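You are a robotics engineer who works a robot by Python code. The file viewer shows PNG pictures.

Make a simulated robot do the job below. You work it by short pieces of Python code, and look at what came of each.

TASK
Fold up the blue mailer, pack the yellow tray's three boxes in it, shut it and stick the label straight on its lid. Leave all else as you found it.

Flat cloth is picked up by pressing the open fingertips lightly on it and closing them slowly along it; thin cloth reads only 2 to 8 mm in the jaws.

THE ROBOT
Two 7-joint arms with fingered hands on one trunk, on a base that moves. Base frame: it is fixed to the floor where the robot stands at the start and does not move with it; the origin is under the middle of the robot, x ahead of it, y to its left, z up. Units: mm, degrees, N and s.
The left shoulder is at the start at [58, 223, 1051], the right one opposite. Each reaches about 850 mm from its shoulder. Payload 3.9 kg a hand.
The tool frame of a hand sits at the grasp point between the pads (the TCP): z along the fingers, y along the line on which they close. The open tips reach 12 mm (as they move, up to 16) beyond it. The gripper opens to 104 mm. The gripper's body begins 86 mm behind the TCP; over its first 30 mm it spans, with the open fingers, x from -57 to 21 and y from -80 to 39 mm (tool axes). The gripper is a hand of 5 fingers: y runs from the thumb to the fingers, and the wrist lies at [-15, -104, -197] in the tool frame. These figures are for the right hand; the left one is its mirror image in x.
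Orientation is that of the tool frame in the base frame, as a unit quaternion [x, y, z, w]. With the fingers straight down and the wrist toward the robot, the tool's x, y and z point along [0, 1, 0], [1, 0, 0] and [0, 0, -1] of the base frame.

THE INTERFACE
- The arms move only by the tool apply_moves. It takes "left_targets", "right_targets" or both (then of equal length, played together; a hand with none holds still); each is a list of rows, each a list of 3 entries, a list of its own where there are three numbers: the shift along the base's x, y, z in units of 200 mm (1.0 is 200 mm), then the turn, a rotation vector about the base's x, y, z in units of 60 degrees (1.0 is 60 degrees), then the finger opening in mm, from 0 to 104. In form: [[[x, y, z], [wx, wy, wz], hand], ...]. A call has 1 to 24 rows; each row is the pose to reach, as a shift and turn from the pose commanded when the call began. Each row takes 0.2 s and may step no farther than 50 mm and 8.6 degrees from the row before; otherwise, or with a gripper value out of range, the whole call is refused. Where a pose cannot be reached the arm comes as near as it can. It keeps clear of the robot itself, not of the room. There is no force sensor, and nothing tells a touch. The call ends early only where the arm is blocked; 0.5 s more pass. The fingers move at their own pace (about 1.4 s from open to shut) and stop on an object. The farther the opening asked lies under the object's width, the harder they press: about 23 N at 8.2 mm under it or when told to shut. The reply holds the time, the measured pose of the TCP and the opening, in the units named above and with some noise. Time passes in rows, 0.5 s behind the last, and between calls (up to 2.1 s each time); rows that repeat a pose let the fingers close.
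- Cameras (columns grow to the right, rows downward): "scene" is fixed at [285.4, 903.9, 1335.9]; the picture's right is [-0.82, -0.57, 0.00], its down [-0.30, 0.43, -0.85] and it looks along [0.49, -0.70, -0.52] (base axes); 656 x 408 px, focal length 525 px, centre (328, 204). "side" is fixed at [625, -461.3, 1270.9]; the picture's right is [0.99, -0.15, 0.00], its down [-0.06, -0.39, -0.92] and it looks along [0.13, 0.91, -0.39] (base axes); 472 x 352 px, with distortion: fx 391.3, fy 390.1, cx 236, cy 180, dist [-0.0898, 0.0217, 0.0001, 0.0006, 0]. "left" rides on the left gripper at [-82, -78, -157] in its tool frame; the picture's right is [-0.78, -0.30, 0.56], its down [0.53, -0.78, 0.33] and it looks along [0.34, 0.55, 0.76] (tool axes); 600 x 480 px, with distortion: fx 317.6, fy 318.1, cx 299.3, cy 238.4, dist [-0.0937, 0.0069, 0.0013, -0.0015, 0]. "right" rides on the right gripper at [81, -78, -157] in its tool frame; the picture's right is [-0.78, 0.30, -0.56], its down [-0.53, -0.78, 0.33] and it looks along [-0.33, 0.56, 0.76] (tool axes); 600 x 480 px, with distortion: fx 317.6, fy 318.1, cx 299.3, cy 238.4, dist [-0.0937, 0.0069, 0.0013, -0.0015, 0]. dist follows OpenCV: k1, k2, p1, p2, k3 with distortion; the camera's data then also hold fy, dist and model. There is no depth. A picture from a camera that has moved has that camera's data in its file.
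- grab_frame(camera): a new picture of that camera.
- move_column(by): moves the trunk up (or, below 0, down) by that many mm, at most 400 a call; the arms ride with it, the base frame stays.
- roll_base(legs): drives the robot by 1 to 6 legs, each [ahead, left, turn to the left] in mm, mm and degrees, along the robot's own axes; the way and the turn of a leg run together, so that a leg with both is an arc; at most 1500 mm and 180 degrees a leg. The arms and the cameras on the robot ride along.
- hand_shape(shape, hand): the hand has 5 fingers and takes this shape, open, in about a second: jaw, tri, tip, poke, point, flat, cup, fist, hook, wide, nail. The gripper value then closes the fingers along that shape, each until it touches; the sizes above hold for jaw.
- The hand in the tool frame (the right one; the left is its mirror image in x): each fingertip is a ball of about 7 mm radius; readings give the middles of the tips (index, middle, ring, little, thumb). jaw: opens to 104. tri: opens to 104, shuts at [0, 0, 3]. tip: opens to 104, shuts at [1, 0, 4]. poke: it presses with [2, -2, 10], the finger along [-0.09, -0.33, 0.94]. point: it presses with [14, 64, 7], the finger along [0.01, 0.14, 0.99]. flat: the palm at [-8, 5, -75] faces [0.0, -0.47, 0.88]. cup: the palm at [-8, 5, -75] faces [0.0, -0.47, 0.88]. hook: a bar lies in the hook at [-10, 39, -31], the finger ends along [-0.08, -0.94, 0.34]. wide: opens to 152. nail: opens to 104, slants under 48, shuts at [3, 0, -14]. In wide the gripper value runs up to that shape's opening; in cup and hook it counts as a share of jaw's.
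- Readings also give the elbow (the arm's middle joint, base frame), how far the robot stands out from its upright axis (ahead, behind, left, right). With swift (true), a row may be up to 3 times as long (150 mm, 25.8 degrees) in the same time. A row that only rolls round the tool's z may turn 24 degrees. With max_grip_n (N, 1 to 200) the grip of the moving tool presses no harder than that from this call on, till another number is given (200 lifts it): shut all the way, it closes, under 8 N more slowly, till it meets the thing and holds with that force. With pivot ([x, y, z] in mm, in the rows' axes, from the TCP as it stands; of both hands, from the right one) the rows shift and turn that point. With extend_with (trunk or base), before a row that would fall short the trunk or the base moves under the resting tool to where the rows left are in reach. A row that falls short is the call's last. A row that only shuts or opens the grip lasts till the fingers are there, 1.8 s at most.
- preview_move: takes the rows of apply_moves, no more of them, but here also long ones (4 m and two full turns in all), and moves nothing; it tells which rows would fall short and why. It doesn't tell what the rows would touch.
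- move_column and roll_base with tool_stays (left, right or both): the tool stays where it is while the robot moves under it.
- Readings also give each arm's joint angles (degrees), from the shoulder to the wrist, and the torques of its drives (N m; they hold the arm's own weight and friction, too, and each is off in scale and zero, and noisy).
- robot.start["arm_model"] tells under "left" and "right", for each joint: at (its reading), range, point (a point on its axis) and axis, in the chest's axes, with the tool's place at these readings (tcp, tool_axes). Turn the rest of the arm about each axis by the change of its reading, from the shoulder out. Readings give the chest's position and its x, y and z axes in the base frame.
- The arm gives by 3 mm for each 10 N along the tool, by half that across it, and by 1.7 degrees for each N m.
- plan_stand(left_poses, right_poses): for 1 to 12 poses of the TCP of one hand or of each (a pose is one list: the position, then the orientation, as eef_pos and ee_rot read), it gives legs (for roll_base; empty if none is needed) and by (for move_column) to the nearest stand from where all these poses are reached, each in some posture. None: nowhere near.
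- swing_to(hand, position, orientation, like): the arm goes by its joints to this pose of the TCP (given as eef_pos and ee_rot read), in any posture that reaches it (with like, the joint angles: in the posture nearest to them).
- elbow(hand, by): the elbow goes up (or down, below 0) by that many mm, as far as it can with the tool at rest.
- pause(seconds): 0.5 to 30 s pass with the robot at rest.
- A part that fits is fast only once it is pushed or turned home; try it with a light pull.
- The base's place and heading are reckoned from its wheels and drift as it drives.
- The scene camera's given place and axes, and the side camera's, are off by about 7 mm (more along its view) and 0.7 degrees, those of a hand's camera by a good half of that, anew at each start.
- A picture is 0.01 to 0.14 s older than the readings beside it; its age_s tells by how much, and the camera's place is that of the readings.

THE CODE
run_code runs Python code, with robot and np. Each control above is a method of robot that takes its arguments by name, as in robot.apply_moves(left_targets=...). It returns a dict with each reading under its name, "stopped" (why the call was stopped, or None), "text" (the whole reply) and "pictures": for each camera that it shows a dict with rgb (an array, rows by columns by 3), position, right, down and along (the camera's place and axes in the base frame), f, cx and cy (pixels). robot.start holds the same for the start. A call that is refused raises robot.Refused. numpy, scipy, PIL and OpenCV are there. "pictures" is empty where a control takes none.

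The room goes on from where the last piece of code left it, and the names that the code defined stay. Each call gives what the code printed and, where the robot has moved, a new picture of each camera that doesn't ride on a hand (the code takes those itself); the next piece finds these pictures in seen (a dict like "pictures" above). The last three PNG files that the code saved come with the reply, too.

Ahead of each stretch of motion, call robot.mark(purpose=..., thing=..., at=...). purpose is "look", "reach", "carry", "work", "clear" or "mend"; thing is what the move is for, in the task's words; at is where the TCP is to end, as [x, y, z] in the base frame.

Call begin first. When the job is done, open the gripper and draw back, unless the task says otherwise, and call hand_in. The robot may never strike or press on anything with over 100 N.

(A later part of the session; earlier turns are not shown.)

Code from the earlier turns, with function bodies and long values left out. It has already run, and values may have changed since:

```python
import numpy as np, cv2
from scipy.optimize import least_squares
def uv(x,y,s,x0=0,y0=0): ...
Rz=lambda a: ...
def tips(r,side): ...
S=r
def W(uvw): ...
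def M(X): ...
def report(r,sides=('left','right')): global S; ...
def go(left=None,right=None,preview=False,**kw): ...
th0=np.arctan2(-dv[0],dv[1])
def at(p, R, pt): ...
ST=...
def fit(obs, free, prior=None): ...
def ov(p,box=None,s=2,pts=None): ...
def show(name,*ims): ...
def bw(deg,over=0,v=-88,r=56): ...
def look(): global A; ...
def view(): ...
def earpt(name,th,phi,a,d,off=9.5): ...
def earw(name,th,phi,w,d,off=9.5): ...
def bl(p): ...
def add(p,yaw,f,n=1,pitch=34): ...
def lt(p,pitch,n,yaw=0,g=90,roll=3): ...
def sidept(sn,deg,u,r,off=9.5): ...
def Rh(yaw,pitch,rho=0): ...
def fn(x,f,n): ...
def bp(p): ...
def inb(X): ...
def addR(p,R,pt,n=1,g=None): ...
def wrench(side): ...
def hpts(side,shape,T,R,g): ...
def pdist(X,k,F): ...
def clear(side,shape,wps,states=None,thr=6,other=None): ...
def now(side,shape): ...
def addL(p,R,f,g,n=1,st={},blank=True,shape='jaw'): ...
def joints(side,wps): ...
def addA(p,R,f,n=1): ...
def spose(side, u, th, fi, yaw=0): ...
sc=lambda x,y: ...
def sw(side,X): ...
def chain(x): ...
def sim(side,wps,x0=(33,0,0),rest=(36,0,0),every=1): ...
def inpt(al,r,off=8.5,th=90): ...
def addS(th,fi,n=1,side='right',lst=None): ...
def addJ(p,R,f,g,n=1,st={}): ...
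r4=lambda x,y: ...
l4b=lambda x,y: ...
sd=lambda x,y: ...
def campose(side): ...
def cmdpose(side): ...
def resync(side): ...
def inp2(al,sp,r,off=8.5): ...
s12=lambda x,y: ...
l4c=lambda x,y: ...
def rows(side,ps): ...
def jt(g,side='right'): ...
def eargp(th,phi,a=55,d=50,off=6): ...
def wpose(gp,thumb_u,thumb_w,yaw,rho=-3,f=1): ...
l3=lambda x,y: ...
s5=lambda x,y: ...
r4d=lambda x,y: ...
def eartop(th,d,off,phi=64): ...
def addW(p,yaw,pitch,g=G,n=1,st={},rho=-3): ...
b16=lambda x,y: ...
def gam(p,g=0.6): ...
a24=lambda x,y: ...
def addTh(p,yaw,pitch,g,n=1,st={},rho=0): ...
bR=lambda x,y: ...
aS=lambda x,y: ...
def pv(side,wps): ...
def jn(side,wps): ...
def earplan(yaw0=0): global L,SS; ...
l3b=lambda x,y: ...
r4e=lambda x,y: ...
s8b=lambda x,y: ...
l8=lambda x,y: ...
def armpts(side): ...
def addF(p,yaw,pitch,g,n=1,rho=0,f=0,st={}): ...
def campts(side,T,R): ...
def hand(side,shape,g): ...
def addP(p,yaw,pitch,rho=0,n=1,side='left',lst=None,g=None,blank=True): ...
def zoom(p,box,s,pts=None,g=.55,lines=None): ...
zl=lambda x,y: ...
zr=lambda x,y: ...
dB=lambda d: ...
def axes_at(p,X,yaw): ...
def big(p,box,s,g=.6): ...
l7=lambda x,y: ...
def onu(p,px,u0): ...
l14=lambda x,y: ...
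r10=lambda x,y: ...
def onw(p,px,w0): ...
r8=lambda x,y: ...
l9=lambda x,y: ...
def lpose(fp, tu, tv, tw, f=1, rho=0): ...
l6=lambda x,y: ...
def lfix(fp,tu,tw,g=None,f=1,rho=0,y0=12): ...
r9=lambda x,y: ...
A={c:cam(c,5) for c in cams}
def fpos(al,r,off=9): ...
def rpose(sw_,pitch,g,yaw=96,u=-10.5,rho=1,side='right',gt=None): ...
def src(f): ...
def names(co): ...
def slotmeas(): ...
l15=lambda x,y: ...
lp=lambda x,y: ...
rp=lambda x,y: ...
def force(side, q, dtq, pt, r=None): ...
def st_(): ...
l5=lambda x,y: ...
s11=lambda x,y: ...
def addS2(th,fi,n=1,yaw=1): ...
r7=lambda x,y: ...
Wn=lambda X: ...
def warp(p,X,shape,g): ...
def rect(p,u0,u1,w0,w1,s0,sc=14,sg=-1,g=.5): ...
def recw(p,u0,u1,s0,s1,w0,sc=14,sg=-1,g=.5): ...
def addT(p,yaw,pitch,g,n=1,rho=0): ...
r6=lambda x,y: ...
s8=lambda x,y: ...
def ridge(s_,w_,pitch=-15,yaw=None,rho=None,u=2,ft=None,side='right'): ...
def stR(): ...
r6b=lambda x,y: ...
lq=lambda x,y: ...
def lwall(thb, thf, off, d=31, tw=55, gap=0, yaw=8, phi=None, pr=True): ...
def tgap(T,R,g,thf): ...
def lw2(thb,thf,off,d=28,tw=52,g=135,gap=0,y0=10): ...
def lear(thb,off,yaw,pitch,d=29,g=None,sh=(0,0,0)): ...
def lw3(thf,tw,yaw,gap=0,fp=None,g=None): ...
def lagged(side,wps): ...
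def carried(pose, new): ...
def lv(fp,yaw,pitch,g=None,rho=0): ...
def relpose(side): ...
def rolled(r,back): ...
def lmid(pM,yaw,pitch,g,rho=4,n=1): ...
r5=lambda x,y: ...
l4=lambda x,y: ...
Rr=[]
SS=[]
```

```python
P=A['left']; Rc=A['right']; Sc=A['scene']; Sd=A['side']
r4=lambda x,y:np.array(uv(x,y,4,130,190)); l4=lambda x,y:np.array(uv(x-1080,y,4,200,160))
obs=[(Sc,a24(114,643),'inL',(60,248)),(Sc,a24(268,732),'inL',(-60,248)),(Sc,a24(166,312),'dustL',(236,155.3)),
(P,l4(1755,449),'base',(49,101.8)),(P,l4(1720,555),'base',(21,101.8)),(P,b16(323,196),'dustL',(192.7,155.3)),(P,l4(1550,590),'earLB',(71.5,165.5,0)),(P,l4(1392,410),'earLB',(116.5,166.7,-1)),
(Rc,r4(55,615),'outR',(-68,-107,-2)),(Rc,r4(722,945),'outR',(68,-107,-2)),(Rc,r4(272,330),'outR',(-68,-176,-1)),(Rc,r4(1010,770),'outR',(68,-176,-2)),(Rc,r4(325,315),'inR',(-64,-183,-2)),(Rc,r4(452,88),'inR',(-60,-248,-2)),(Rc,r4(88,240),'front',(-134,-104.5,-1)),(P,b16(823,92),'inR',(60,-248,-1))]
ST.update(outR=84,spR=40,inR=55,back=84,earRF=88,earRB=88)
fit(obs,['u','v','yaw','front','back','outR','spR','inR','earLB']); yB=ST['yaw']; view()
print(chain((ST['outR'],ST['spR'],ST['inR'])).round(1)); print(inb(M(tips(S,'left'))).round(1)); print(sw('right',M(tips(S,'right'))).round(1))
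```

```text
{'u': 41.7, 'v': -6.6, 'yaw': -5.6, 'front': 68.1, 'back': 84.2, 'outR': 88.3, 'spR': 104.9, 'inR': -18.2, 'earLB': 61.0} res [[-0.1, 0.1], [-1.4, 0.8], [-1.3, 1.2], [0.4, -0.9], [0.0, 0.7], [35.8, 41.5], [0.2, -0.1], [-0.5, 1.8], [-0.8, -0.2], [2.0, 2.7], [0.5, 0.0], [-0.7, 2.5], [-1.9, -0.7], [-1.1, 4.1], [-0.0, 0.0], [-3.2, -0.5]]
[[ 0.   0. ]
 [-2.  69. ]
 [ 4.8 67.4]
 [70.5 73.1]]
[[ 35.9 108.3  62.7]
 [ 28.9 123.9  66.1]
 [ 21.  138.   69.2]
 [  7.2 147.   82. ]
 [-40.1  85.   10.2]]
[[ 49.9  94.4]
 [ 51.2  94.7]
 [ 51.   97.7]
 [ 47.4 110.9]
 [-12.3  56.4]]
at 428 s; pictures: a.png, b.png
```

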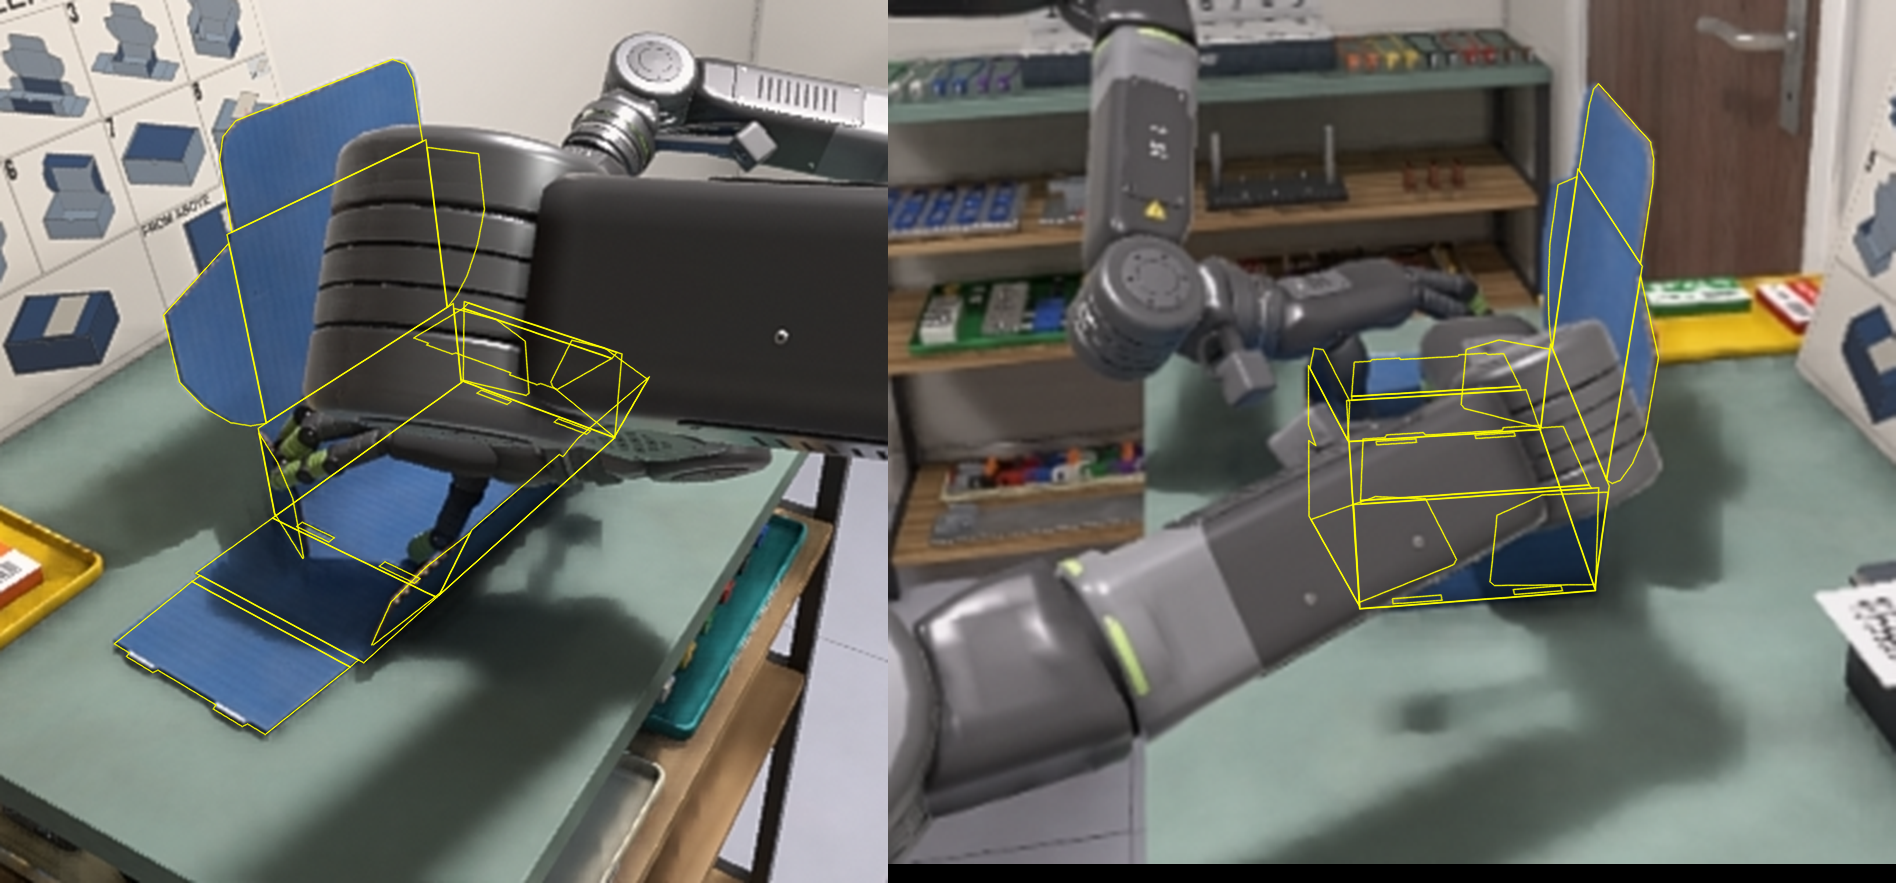

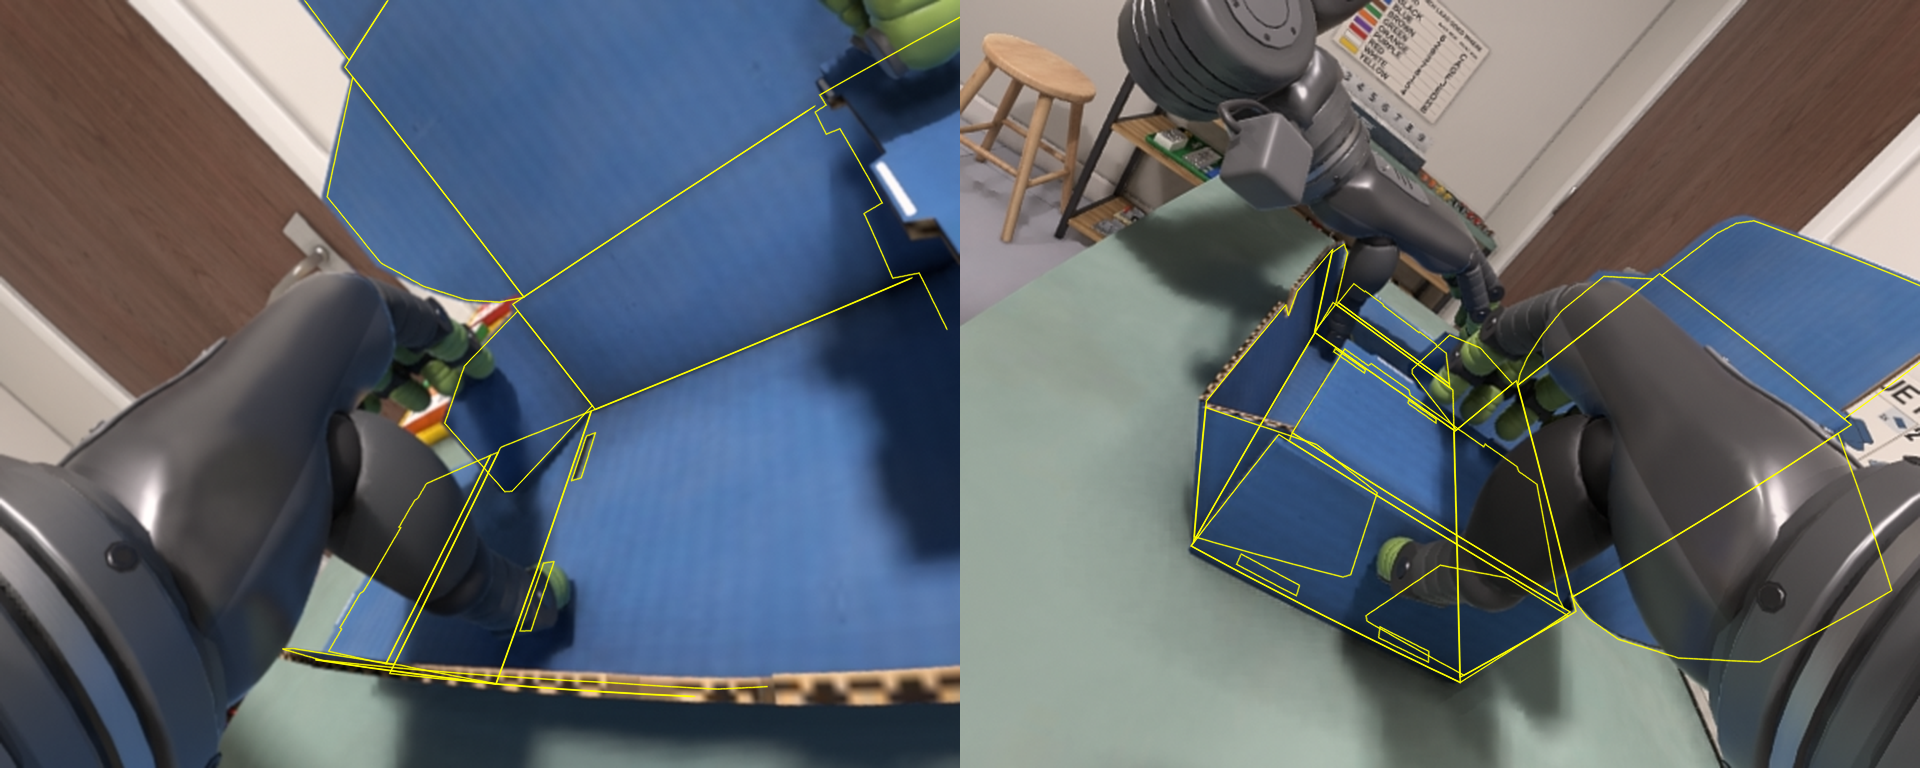

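```python
import linecache
fit(obs[:5]+obs[6:-1]+[(P,b16(823,92),'inR',(46,-251,-1))],['u','v','yaw','front','back','outR','inR','earLB']) if not ST.update(spR=42,inR=52) else None
yB=ST['yaw']; print(chain((ST['outR'],ST['spR'],ST['inR'])).round(1))
ks=sorted([int(k[4:]) for k in linecache.cache if k.startswith('code') and k[4:].isdigit()]); print(ks[-1])
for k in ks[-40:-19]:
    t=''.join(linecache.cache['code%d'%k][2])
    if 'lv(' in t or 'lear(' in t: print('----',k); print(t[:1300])
```

```text
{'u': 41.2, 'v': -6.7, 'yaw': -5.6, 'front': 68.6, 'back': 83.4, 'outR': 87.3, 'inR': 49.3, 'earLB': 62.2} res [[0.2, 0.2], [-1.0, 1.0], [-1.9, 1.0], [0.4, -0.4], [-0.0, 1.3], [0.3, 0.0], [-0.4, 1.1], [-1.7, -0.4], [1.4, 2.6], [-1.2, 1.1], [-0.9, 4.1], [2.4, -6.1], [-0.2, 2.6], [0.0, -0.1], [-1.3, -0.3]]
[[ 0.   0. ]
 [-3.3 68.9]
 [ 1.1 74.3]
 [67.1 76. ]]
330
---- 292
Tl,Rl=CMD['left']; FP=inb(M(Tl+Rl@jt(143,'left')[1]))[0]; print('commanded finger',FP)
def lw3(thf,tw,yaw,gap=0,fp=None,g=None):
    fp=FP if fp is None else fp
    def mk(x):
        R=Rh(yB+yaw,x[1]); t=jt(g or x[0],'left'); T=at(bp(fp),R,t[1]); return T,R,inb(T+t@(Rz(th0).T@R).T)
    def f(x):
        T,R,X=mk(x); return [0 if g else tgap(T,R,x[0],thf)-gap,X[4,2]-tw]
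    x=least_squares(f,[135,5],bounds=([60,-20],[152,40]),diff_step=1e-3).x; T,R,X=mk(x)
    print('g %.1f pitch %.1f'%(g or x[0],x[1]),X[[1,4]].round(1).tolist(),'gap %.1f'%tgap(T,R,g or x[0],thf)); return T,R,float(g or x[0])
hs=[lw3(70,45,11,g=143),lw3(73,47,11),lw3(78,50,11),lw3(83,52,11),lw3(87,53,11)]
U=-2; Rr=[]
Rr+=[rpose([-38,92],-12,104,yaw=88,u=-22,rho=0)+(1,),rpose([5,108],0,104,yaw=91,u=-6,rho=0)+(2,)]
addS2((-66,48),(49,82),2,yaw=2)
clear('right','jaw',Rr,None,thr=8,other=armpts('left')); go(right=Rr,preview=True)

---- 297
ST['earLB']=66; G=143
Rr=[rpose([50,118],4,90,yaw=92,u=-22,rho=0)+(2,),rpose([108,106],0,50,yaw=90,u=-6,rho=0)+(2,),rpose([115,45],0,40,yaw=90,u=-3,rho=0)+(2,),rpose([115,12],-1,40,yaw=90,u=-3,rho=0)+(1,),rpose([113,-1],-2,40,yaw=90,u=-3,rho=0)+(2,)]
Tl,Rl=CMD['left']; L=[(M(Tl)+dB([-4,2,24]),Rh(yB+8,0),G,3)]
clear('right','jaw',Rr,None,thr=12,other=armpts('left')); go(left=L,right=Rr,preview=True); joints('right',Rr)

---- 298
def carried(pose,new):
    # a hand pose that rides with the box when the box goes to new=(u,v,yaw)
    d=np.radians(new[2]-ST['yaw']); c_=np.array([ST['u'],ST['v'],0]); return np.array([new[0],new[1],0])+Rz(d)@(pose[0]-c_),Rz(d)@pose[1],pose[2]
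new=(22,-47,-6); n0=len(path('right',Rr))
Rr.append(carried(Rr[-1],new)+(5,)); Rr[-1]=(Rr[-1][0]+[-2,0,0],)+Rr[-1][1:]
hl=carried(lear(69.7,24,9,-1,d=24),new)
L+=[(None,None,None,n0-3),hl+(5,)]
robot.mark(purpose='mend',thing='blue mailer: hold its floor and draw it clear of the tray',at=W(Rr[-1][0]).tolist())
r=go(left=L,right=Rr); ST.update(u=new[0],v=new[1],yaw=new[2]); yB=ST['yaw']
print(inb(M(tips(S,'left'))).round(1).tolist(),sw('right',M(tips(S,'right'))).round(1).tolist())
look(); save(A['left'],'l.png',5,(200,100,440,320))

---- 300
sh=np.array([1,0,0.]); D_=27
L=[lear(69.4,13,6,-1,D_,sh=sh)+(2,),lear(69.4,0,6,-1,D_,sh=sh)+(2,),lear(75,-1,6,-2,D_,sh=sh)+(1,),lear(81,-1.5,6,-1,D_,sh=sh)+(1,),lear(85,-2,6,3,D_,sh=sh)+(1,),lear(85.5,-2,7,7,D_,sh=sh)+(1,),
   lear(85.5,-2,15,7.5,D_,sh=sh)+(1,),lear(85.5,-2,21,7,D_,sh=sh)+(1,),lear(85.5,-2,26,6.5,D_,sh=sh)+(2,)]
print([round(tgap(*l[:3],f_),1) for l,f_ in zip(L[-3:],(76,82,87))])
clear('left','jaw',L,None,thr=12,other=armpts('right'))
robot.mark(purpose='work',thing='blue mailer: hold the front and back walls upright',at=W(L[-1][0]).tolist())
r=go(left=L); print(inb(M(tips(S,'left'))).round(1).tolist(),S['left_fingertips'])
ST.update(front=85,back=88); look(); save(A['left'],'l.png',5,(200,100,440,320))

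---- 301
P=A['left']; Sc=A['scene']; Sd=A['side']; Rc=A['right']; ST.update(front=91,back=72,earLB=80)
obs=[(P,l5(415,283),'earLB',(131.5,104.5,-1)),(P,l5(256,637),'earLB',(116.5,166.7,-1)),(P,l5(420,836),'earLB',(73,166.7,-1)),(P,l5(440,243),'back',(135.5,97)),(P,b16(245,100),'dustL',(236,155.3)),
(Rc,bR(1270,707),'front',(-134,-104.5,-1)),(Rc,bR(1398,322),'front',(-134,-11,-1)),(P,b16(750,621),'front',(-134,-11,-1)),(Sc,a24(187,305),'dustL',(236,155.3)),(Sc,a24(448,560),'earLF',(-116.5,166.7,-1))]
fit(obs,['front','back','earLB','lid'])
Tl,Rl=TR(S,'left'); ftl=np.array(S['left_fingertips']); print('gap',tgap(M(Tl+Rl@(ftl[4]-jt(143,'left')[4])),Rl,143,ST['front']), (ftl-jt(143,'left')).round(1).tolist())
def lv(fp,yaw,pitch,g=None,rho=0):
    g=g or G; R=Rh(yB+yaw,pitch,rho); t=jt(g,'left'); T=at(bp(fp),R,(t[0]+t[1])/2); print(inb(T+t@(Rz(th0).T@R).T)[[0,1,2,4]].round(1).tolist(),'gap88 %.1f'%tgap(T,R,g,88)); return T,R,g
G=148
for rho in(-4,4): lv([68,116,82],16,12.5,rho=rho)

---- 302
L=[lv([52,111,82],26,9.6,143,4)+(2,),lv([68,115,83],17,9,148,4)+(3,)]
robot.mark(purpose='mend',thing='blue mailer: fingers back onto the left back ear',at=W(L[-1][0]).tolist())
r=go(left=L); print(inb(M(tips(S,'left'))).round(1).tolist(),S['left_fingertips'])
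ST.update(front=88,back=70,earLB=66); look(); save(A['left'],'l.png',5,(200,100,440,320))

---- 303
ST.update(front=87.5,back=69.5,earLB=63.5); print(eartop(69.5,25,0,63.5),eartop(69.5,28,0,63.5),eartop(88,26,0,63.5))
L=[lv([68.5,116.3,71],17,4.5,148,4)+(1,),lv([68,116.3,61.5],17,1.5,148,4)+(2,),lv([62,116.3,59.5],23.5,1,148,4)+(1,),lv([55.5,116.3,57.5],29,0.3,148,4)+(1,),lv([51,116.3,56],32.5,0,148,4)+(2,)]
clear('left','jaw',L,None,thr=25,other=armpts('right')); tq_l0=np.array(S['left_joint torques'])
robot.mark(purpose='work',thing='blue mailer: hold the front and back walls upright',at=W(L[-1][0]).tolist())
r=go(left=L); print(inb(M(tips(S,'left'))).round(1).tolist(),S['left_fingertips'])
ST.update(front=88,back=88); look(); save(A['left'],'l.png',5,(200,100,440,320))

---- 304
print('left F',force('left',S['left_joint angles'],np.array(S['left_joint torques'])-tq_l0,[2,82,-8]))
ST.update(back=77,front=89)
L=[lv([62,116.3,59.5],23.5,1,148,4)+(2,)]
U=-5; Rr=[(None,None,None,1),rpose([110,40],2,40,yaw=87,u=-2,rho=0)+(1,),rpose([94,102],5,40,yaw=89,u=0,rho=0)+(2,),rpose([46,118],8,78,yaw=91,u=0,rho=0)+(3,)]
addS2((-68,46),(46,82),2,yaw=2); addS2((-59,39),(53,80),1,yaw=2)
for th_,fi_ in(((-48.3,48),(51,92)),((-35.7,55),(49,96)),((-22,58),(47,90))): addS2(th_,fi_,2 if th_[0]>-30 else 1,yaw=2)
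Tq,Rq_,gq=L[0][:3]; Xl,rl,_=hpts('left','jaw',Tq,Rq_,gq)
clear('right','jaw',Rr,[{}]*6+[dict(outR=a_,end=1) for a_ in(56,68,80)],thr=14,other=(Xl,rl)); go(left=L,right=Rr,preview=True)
at 428 s; pictures: none, as the robot has not moved
```

```python
for b in (69,75,81,86,89,91): print(b,eartop(b,30,0,63).round(1))
for G in (136,142,148):
    print('G',G)
    for thf,tw in((68,58),(75,58),(82,58),(88.5,58)):
        def f(x):
            R=Rh(yB+x[0],x[1],4); t=jt(G,'left'); T=at(bp([41.5,118,64]),R,(t[0]+t[1])/2); X=inb(T+t@(Rz(th0).T@R).T); return [tgap(T,R,G,thf),X[4,2]-tw]
        s_=least_squares(f,[20,0],diff_step=1e-3,bounds=([0,-20],[60,30])); print(thf,s_.x.round(1),s_.fun.round(1))
print(inp2(127,42,37),inp2(110,42,40))
```

```text
69 [ 65.7 119.   67.2]
75 [ 58.6 119.   66.6]
81 [ 51.7 119.   65.3]
86 [ 46.1 119.   63.6]
89 [ 42.8 119.   62.4]
91 [ 40.6 119.   61.5]
G 136
68 [12.7  2.7] [-0.  0.]
75 [21.7  2.7] [0. 0.]
82 [27.8  2.7] [0. 0.]
88.5 [33.2  2.7] [0. 0.]
G 142
68 [19.6  2.6] [0. 0.]
75 [25.8  2.6] [0. 0.]
82 [31.1  2.6] [0. 0.]
88.5 [35.9  2.6] [-0.  0.]
G 148
68 [24.3  2.5] [0. 0.]
75 [29.4  2.5] [-0.  0.]
82 [34.   2.5] [0. 0.]
88.5 [38.3  2.5] [-0.  0.]
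[39.35 57.72] [45.18 67.51]
at 428 s; pictures: none, as the robot has not moved
```

```python
U=-8;Rr=[]
print(relpose('right'), inb(M(tips(S,'right'))).round(1).tolist())
for th,fi,n in[((-11.5,55.5),(47,81),1),((-11.5,55),(44,68),1),((-11.5,55),(39.3,57.7),2)]: addS2(th,fi,n,yaw=2)
G=144; L=[];SS=[]
for fp,yaw,p,g,b in[([37,116,80],22,33,88,75),([48,118,88],21,25,90,69),([56,119,90],20,16.5,94,69),([62,119,90],19,8,106,69),([65,119,88],18,1,125,69),([65.7,119,84],17,-2,144,69)]:
    L.append(lv(fp,yaw,p,g,4)+(1,)); SS.append(dict(back=b,end=1))
print(relpose('left'))
clear('left','jaw',L,SS,thr=8,other=armpts('right')); go(left=L,right=Rr,preview=True)
```

```text
(array([ -6.2, -87.5,  77. ]), (np.float64(93.0), np.float64(31.2), np.float64(0.0))) [[-15.1, -56.9, 93.4], [1.6, -55.7, 93.7], [19.0, -55.9, 96.7], [33.1, -59.4, 109.9], [-5.8, -119.2, 55.4]]
48.8 [[46.6, 82.4], [47.4, 82.0], [47.2, 86.1], [-11.5, 56.5]]
42.0 [[43.7, 69.4], [44.4, 69.0], [44.9, 73.1], [-11.5, 56.0]]
35.9 [[39.1, 59.0], [39.7, 58.7], [40.9, 62.8], [-11.5, 56.0]]
[[40.0, 108.0, 79.8], [34.0, 124.0, 80.2], [26.6, 138.8, 85.3], [-44.3, 84.6, 25.1]] gap88 -34.5
[[50.9, 110.0, 87.8], [45.1, 126.0, 88.2], [38.5, 141.2, 93.4], [-41.6, 84.2, 44.9]] gap88 -38.0
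[[58.8, 111.0, 89.8], [53.2, 127.0, 90.2], [47.4, 142.6, 95.4], [-42.4, 82.7, 60.3]] gap88 -37.6
[[64.7, 110.9, 89.9], [59.3, 127.1, 90.1], [54.3, 142.9, 95.3], [-51.0, 78.6, 74.5]] gap88 13.1
[[67.6, 110.7, 88.0], [62.4, 127.3, 88.0], [58.1, 142.3, 92.6], [-66.9, 74.1, 86.7]] gap88 12.2
[[68.1, 110.4, 84.1], [63.3, 127.6, 83.9], [59.2, 141.7, 88.0], [-84.3, 71.0, 90.4]] gap88 18.8
(array([-3.5, 98.9, 27.4]), (np.float64(23.4), np.float64(35.0), np.float64(4.0)))
0 wp 0 {}
1 wp 1 {}
2 wp 2 {}
3 wp 3 {}
4 wp 4 {}
5 wp 5 {'earLB': (7.9, 'm2')}
6 rows: every row is in reach
left fingertips at the last pose, as now bent (base frame): [[748.0, 423.0, 893.0], [745.0, 440.0, 896.0], [740.0, 455.0, 899.0], [737.0, 468.0, 916.0], [656.0, 402.0, 900.0]]
right fingertips at the last pose, as now bent (base frame): [[691.0, 263.0, 881.0], [708.0, 263.0, 881.0], [725.0, 264.0, 885.0], [739.0, 266.0, 898.0], [699.0, 190.0, 876.0]]
at 428 s; pictures: scene, side
```

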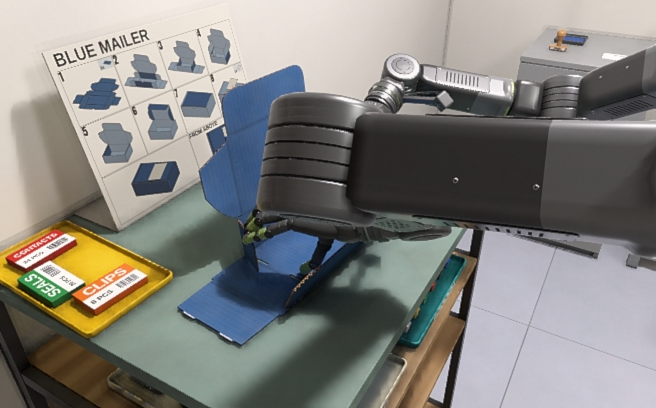

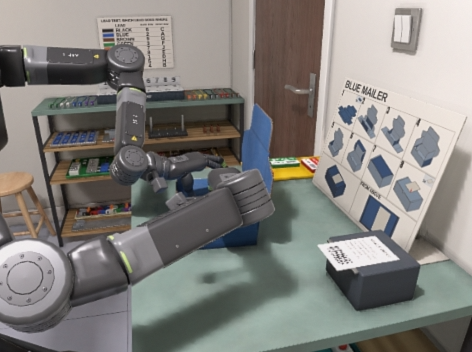

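```python
tq_r0=np.array(S['right_joint torques'])
robot.mark(purpose='work',thing='blue mailer right inner wall',at=[float(x) for x in W(Rr[-1][0])])
go(right=Rr); ST.update(inR=85,spR=42); look()
print(np.round(S['left_fingertips'],1).tolist()); print(sw('right',M(tips(S,'right'))).round(1).tolist())
```

```text
left tcp [45.28 92.46 39.71] err [-2.1   0.33 12.27] 1.3deg g 82.1 q [  89.   13. -127.  103.   15.  -99.  128.] tq [8.66, -1.47, 1.78, 1.08, 1.36, 2.77, -0.29]
   tips [[87.9, 98.6, 63.8], [82.8, 114.6, 66.4], [76.1, 129.6, 70.1], [63.2, 140.0, 82.8], [10.9, 81.2, 10.8]]
right tcp [ 23.98 -93.4   77.61] err [ 0.76  4.83 17.9 ] 2.2deg g 46.0 q [ 60.  33. -52.  82.  93. -74. -51.] tq [4.16, 5.41, -2.51, -0.19, -2.57, -1.62, -0.24]
   tips [[19.8, -62.1, 76.9], [37.1, -61.7, 77.6], [53.5, -70.9, 81.6], [67.4, -69.1, 94.6], [22.9, -120.1, 72.5]]
  >> right joints allow a turn about the tool's z of: [130.0, -120.0]
[[-6.1, 48.7, 5.1], [10.9, 49.8, 3.8], [27.4, 50.0, 0.6], [42.0, 49.7, -14.4], [-1.6, -46.2, 2.1]]
[[49.7, 77.9], [51.8, 78.6], [44.3, 82.6], [47.4, 95.6], [-7.6, 73.5]]
at 430 s; pictures: scene, side, a.png, b.png
```

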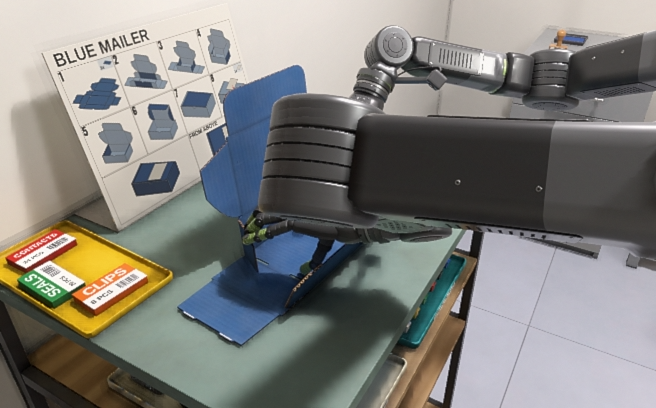

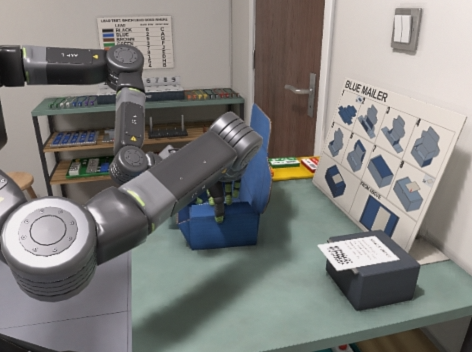

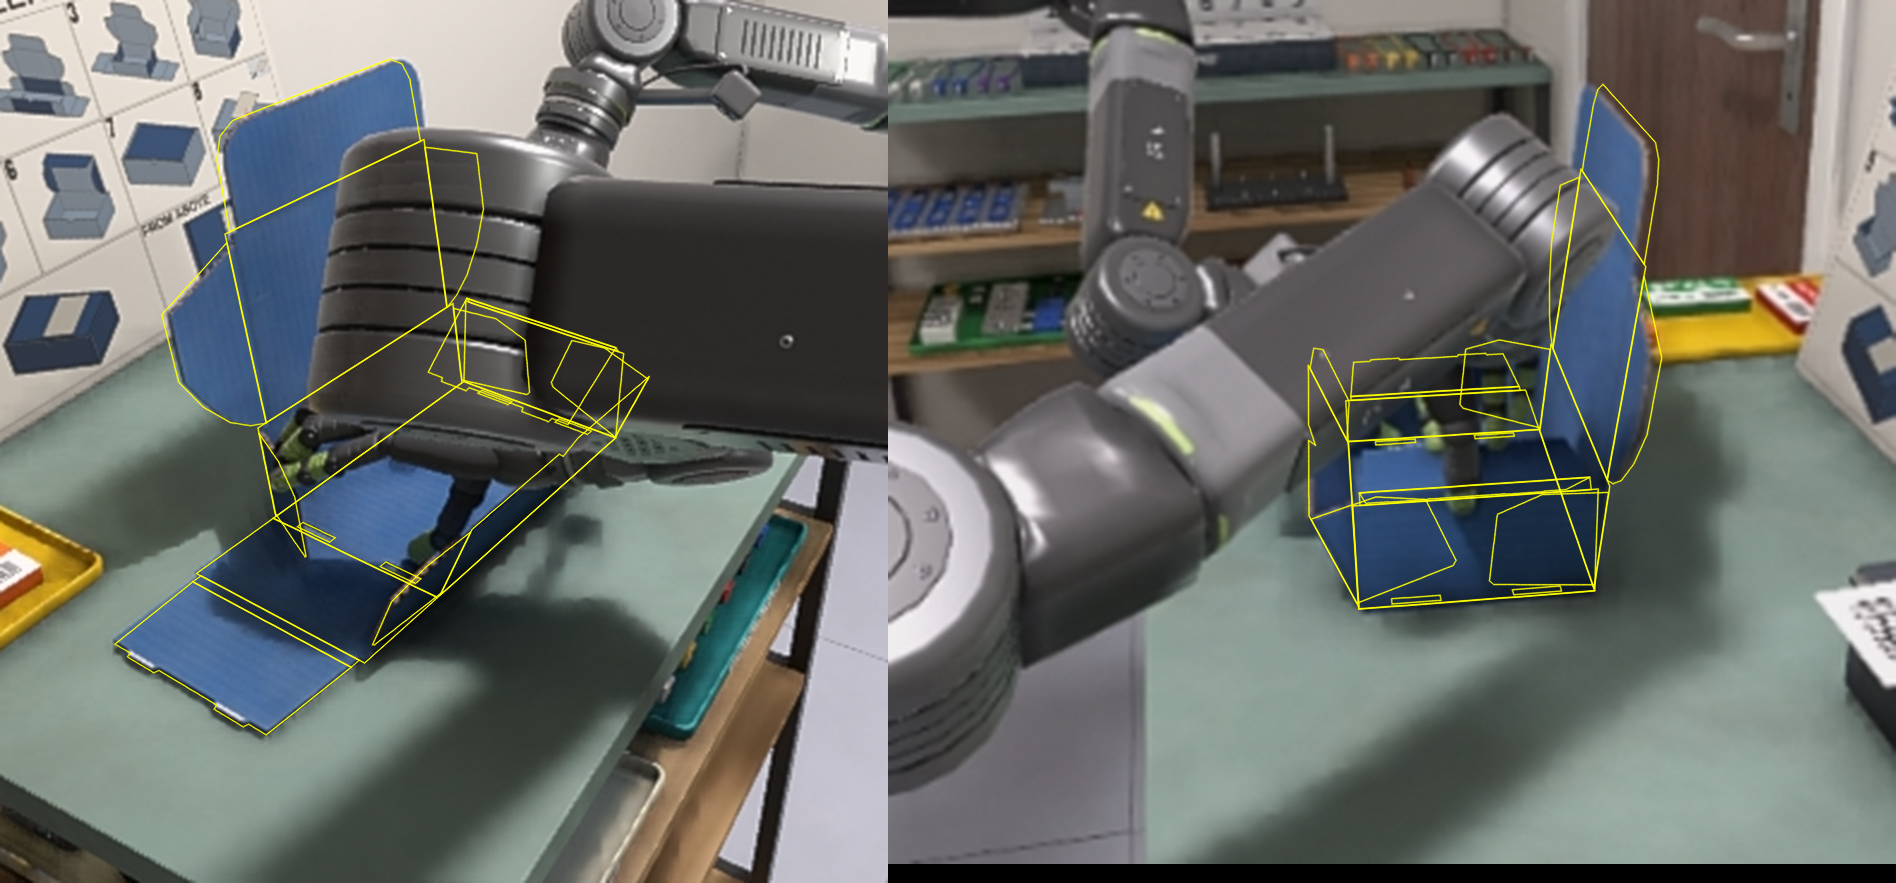

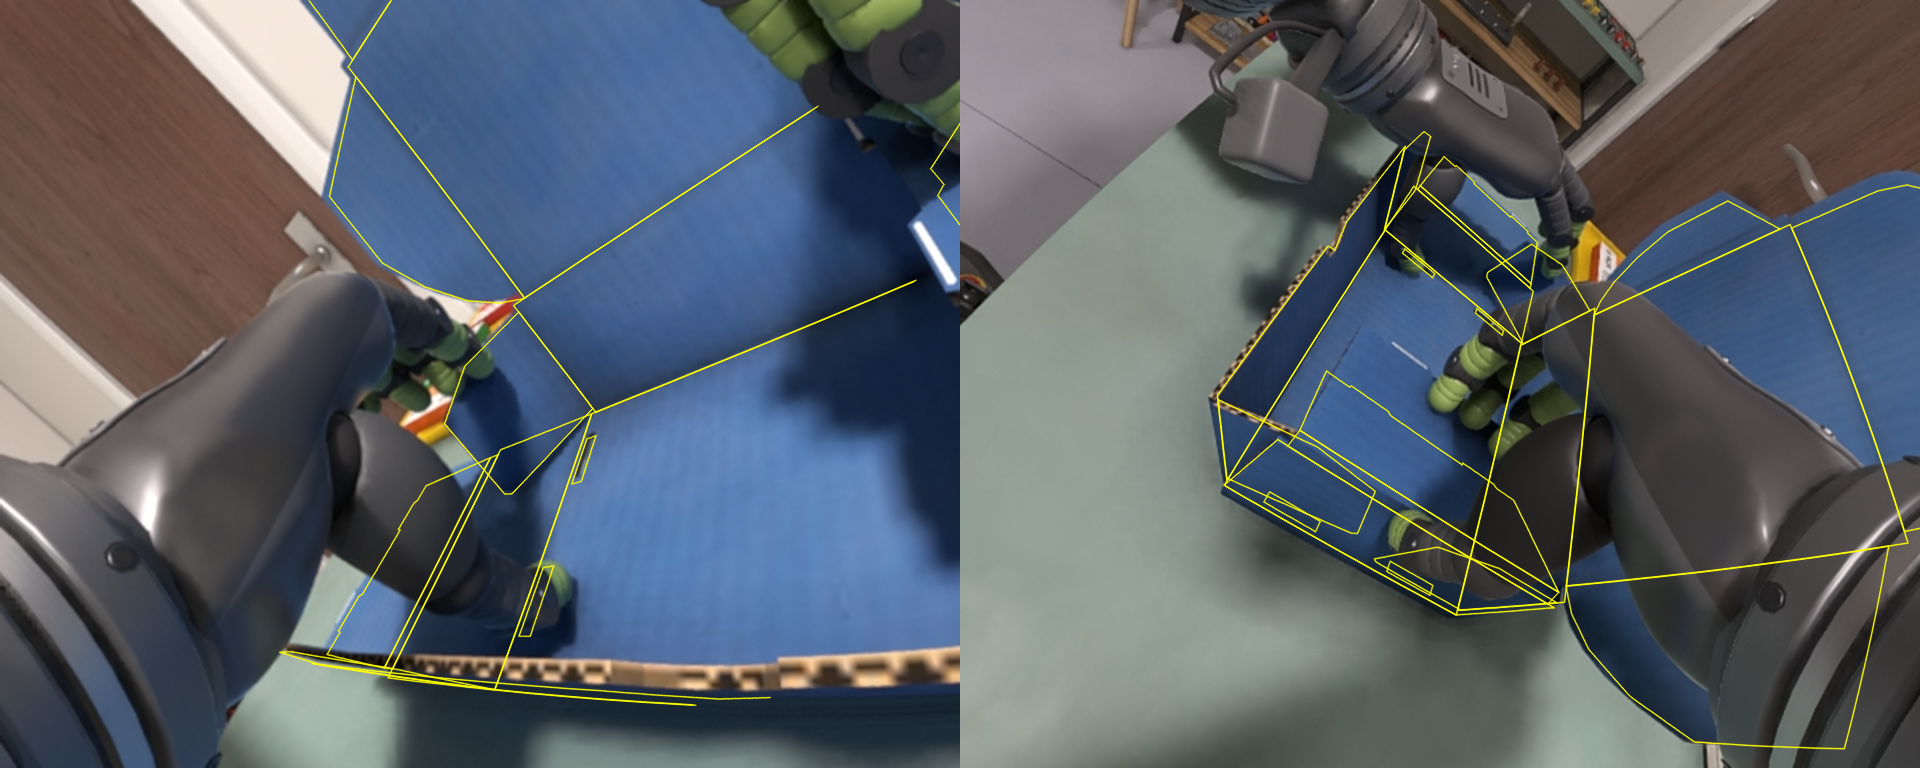

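```python
dq=np.array(S['right_joint torques'])-tq_r0
for pt in ([0,-30,9],[0,-15,9],[0,0,9],[-3,15,10],[-3,30,10]): print(pt,force('right',S['right_joint angles'],dq,pt))
print(np.round(S['right_fingertips'],1).tolist())
show('a.png',zoom(A['right'],(130,180,400,420),4),big(A['side'],(165,180,275,260),8))
```

```text
[0, -30, 9] (array([-2.5,  2.8, 26.4]), array([ 0.4, -1.8,  0.6, -0.5, -0.8, -0.8,  0.1]))
[0, -15, 9] (array([-2.6,  2. , 26.1]), array([ 0.3, -1.6,  0.8, -0.6, -0.6, -0.7,  0.1]))
[0, 0, 9] (array([-2.6,  1.3, 25.8]), array([ 0.1, -1.4,  1. , -0.7, -0.5, -0.7,  0.1]))
[-3, 15, 10] (array([-2.9,  0.5, 25.4]), array([-0. , -1.2,  1.1, -0.8, -0.3, -0.6, -0. ]))
[-3, 30, 10] (array([-3. , -0.2, 25. ]), array([-0.2, -1. ,  1.2, -0.9, -0.2, -0.5, -0.1]))
[[6.1, 30.7, 4.2], [-11.2, 32.2, 3.9], [-28.2, 24.5, -0.8], [-42.1, 28.6, -13.3], [-0.5, -27.1, 2.0]]
at 430 s; pictures: a.png
```

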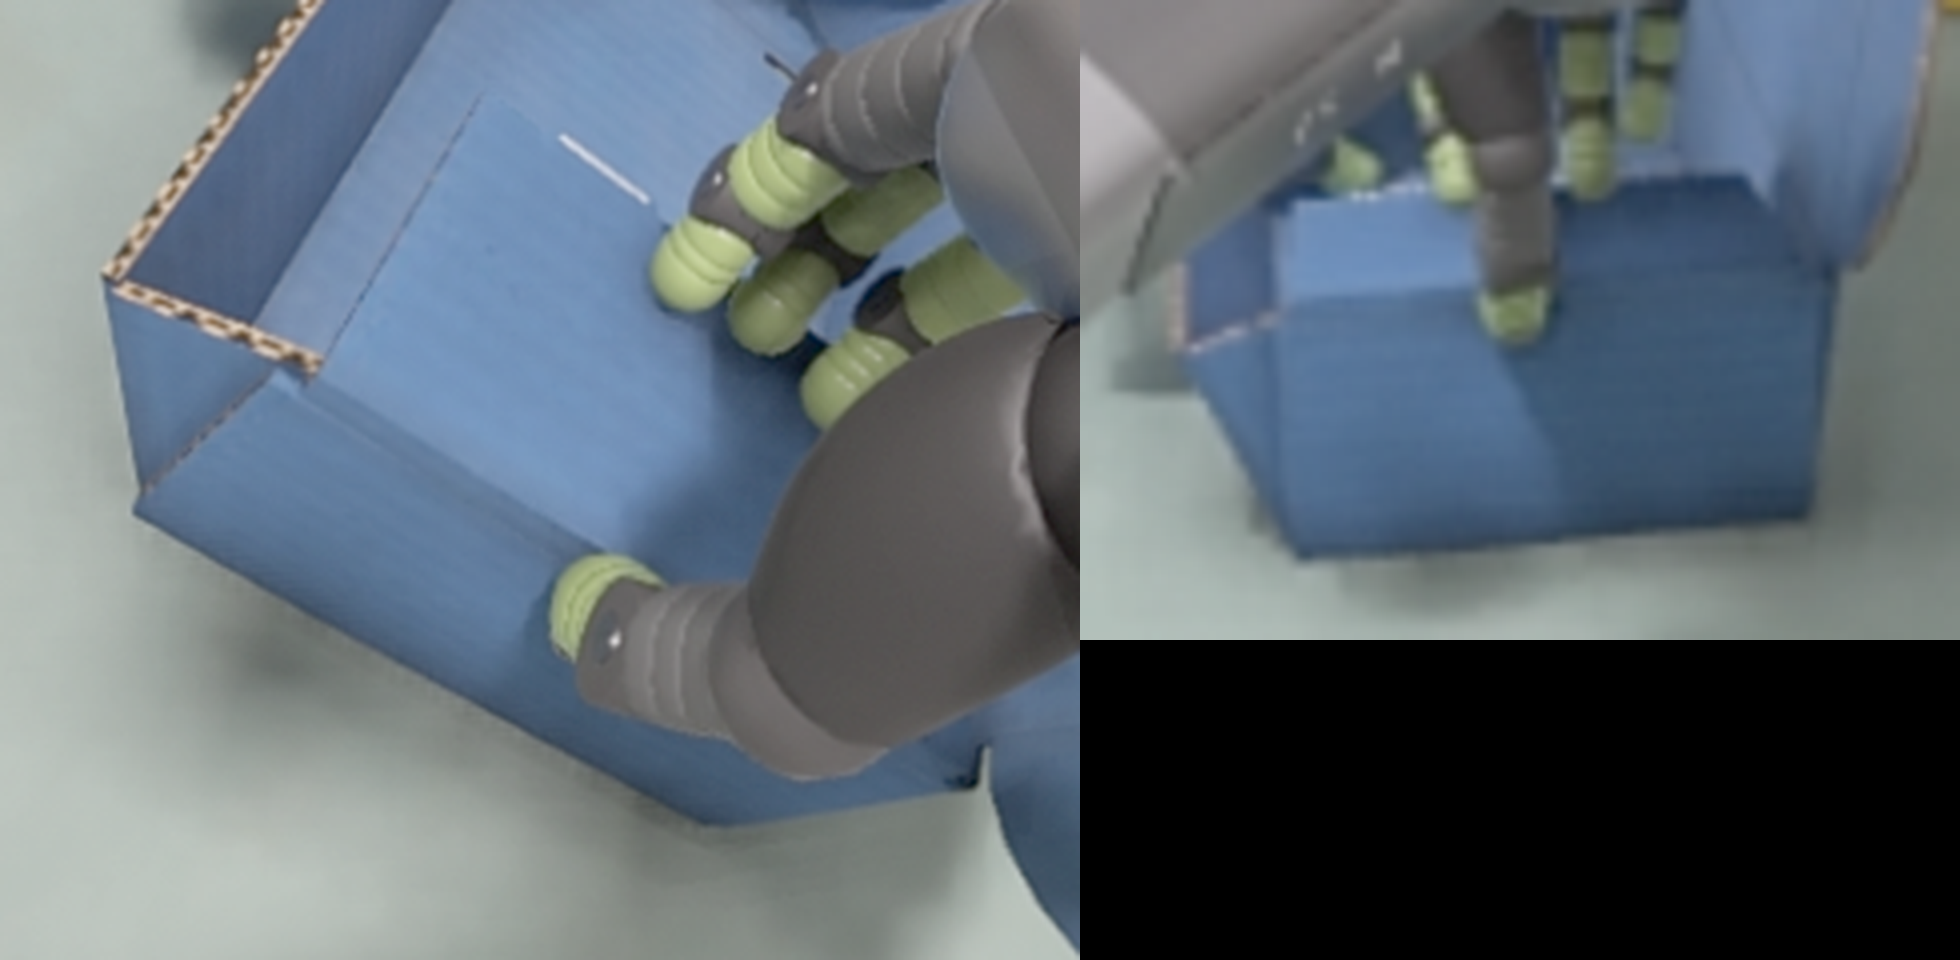

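```python
P=A['left']; Rc=A['right']; Sc=A['scene']; Sd=A['side']
r4=lambda x,y:np.array(uv(x,y,4,130,180))
obs=[(Sc,a24(114,643),'inL',(60,248)),(Sc,a24(268,732),'inL',(-60,248)),(Sc,a24(168,312),'dustL',(236,155.3)),
(Rc,r4(135,512),'outR',(-68,-107,-2.5)),(Rc,r4(707,825),'outR',(68,-107,-2.5)),(Rc,r4(275,375),'outR',(-68,-176,-2.5)),(Rc,r4(975,787),'outR',(68,-176,-2.5)),(Rc,r4(322,372),'inR',(-64,-183,-2.5)),(Rc,r4(482,93),'inR',(-60,-248,-2.5)),(Rc,r4(108,275),'front',(-134,-104.5,-2)),(P,b16(847,120),'inR',(46,-251,-2.5))]
ST.update(inR=58)
fit(obs[:-1],['u','v','yaw','front','back','outR','spR','inR']); yB=ST['yaw']
print(chain((ST['outR'],ST['spR'],ST['inR'])).round(1)); print(sw('right',M(tips(S,'right'))).round(1).tolist())
print(onw(Rc,r4(122,288),60),onw(Rc,r4(316,360),67))
show('a.png',ov(Rc,(130,180,400,420),s=4),ov(Sd,(165,180,275,260),s=8))
```

```text
{'u': 40.4, 'v': -7.6, 'yaw': -5.4, 'front': 69.3, 'back': 84.5, 'outR': 91.2, 'spR': -32.7, 'inR': 129.1} res [[1.5, 0.4], [0.7, 0.9], [-0.3, 1.4], [-1.8, -0.5], [2.3, 1.6], [0.3, -0.8], [-2.3, 0.6], [0.3, -0.1], [1.9, 1.8], [0.3, -0.9]]
[[ 0.   0. ]
 [ 1.4 69. ]
 [-2.2 75. ]
 [63.2 66.2]]
[[50.8, 77.9], [52.8, 78.6], [45.2, 82.6], [48.3, 95.6], [-6.6, 73.5]]
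[ -90.5 -105.    60. ] [ -63.7 -102.2   67. ]
at 430 s; pictures: a.png
```

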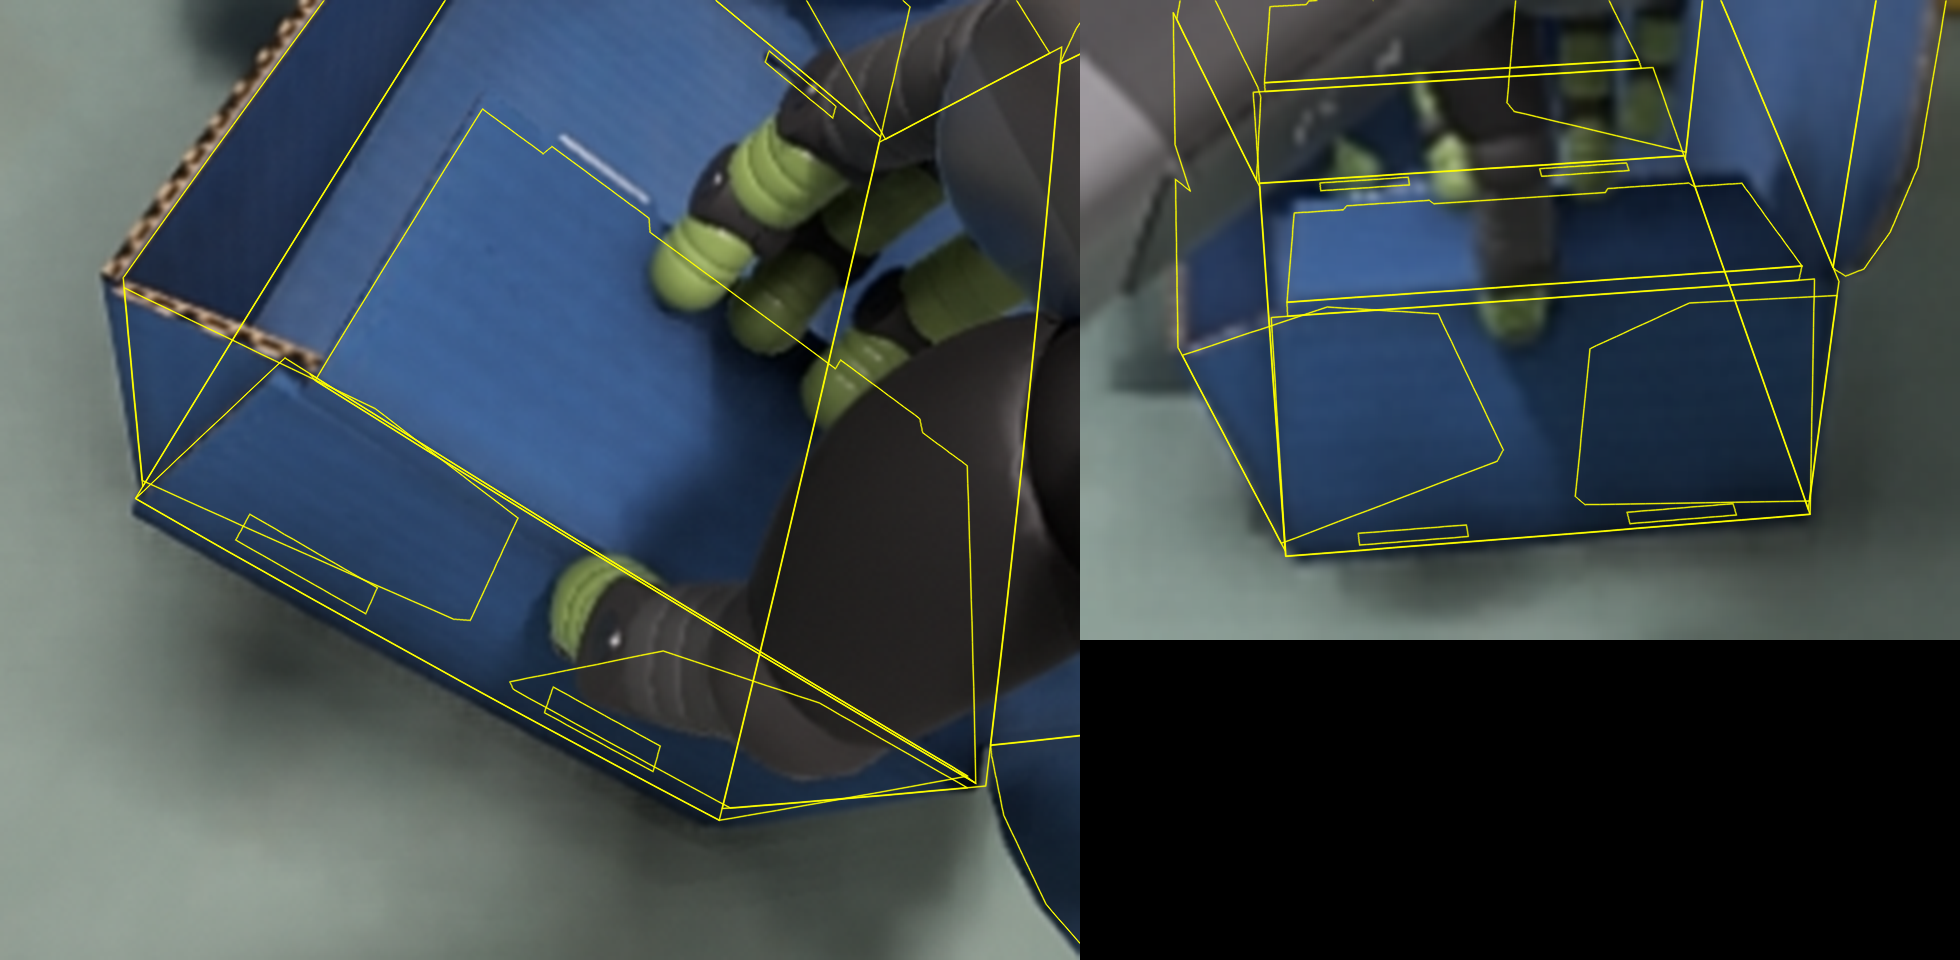

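```python
ST.update(outR=90,spR=30,inR=66,earRF=95); yB=ST['yaw']
def addC(fi,ang,g,n=1,yaw=2):
    d=(g+15)*np.array([np.cos(np.radians(ang)),np.sin(np.radians(ang))]); addS2(np.array(fi)-d,fi,n,yaw); T,R,_,n=Rr[-1]; Rr[-1]=(T,R,float(g),n)
U=-7;Rr=[]
addC((48,67),9,52,1); addC((49,74),16,52,1); addC((51.5,77.5),19.5,52,2)
G=144; L=[(None,None,None,4)];SS=[{}]
for fp,yaw,p,g,b in[([37,116,80],22,33,88,75),([48,118,88],21,25,92,69),([56,119,90],20,16.5,96,69),([62,119,90],19,8,108,69),([65,119,88],18,1,126,69),([65.7,119,84],17,-2,144,69)]:
    L.append(lv(fp,yaw,p,g,4)+(1,)); SS.append(dict(back=b,end=1))
robot.mark(purpose='mend',thing='blue mailer: hold front and back walls upright',at=[float(x) for x in W(L[-1][0])])
go(left=L,right=Rr); ST.update(back=69); look()
print(inb(M(tips(S,'left'))).round(1).tolist()); print(sw('right',M(tips(S,'right'))).round(1).tolist())
```

```text
52.0 [[47.7, 68.5], [48.4, 68.0], [49.2, 72.1], [-18.2, 57.5]]
52.0 [[48.6, 75.5], [49.4, 75.0], [49.7, 79.1], [-15.4, 56.5]]
52.0 [[51.1, 79.0], [51.9, 78.5], [52.0, 82.6], [-11.7, 56.1]]
[[40.0, 108.0, 79.8], [34.0, 124.0, 80.2], [26.6, 138.8, 85.3], [-44.3, 84.6, 25.1]] gap88 -34.5
[[50.9, 110.0, 87.8], [45.1, 126.0, 88.2], [38.5, 141.2, 93.4], [-43.3, 83.6, 44.0]] gap88 -36.2
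[[58.8, 111.0, 89.8], [53.2, 127.0, 90.2], [47.4, 142.6, 95.4], [-44.3, 82.1, 59.8]] gap88 -35.8
[[64.7, 110.9, 89.9], [59.3, 127.1, 90.1], [54.3, 142.8, 95.2], [-52.8, 78.1, 74.2]] gap88 11.3
[[67.6, 110.7, 88.0], [62.4, 127.3, 88.0], [58.1, 142.3, 92.6], [-67.8, 73.8, 86.7]] gap88 12.0
[[68.1, 110.4, 84.1], [63.3, 127.6, 83.9], [59.2, 141.7, 88.0], [-84.3, 71.0, 90.4]] gap88 18.8
left tcp [39.36 86.54 78.91] err [-1.97 -0.59  1.57] 0.6deg g 140.4 q [ 100.   24. -111.  100.   57.  -76.   96.] tq [17.92, -0.83, 6.87, -1.36, -0.65, 0.02, -0.12]
   tips [[116.8, 96.8, 84.7], [113.4, 113.3, 85.9], [109.6, 129.1, 89.6], [102.6, 142.2, 110.5], [-36.8, 69.5, 91.8]]
right tcp [ 25.7  -94.35  70.71] err [ 1.55 -0.13  1.17] 0.2deg g 52.1 q [ 52.  34. -45.  80. 104. -69. -62.] tq [13.67, 3.75, 4.09, 4.38, 0.55, 0.07, 0.1]
   tips [[21.6, -61.4, 78.9], [38.4, -62.6, 78.2], [55.6, -65.3, 82.6], [69.4, -68.3, 94.6], [23.8, -125.0, 55.6]]
  >> left joints allow a turn about the tool's z of: [170.0, -120.0]
  >> right joints allow a turn about the tool's z of: [210.0, -120.0]
[[66.3, 111.0, 84.7], [61.3, 127.2, 85.9], [56.1, 142.6, 89.6], [47.9, 155.0, 110.5], [-84.0, 69.5, 91.8]]
[[51.7, 79.9], [52.0, 79.2], [50.9, 83.6], [49.3, 95.6], [-11.5, 56.6]]
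at 432 s; pictures: scene, side, a.png, b.png
```

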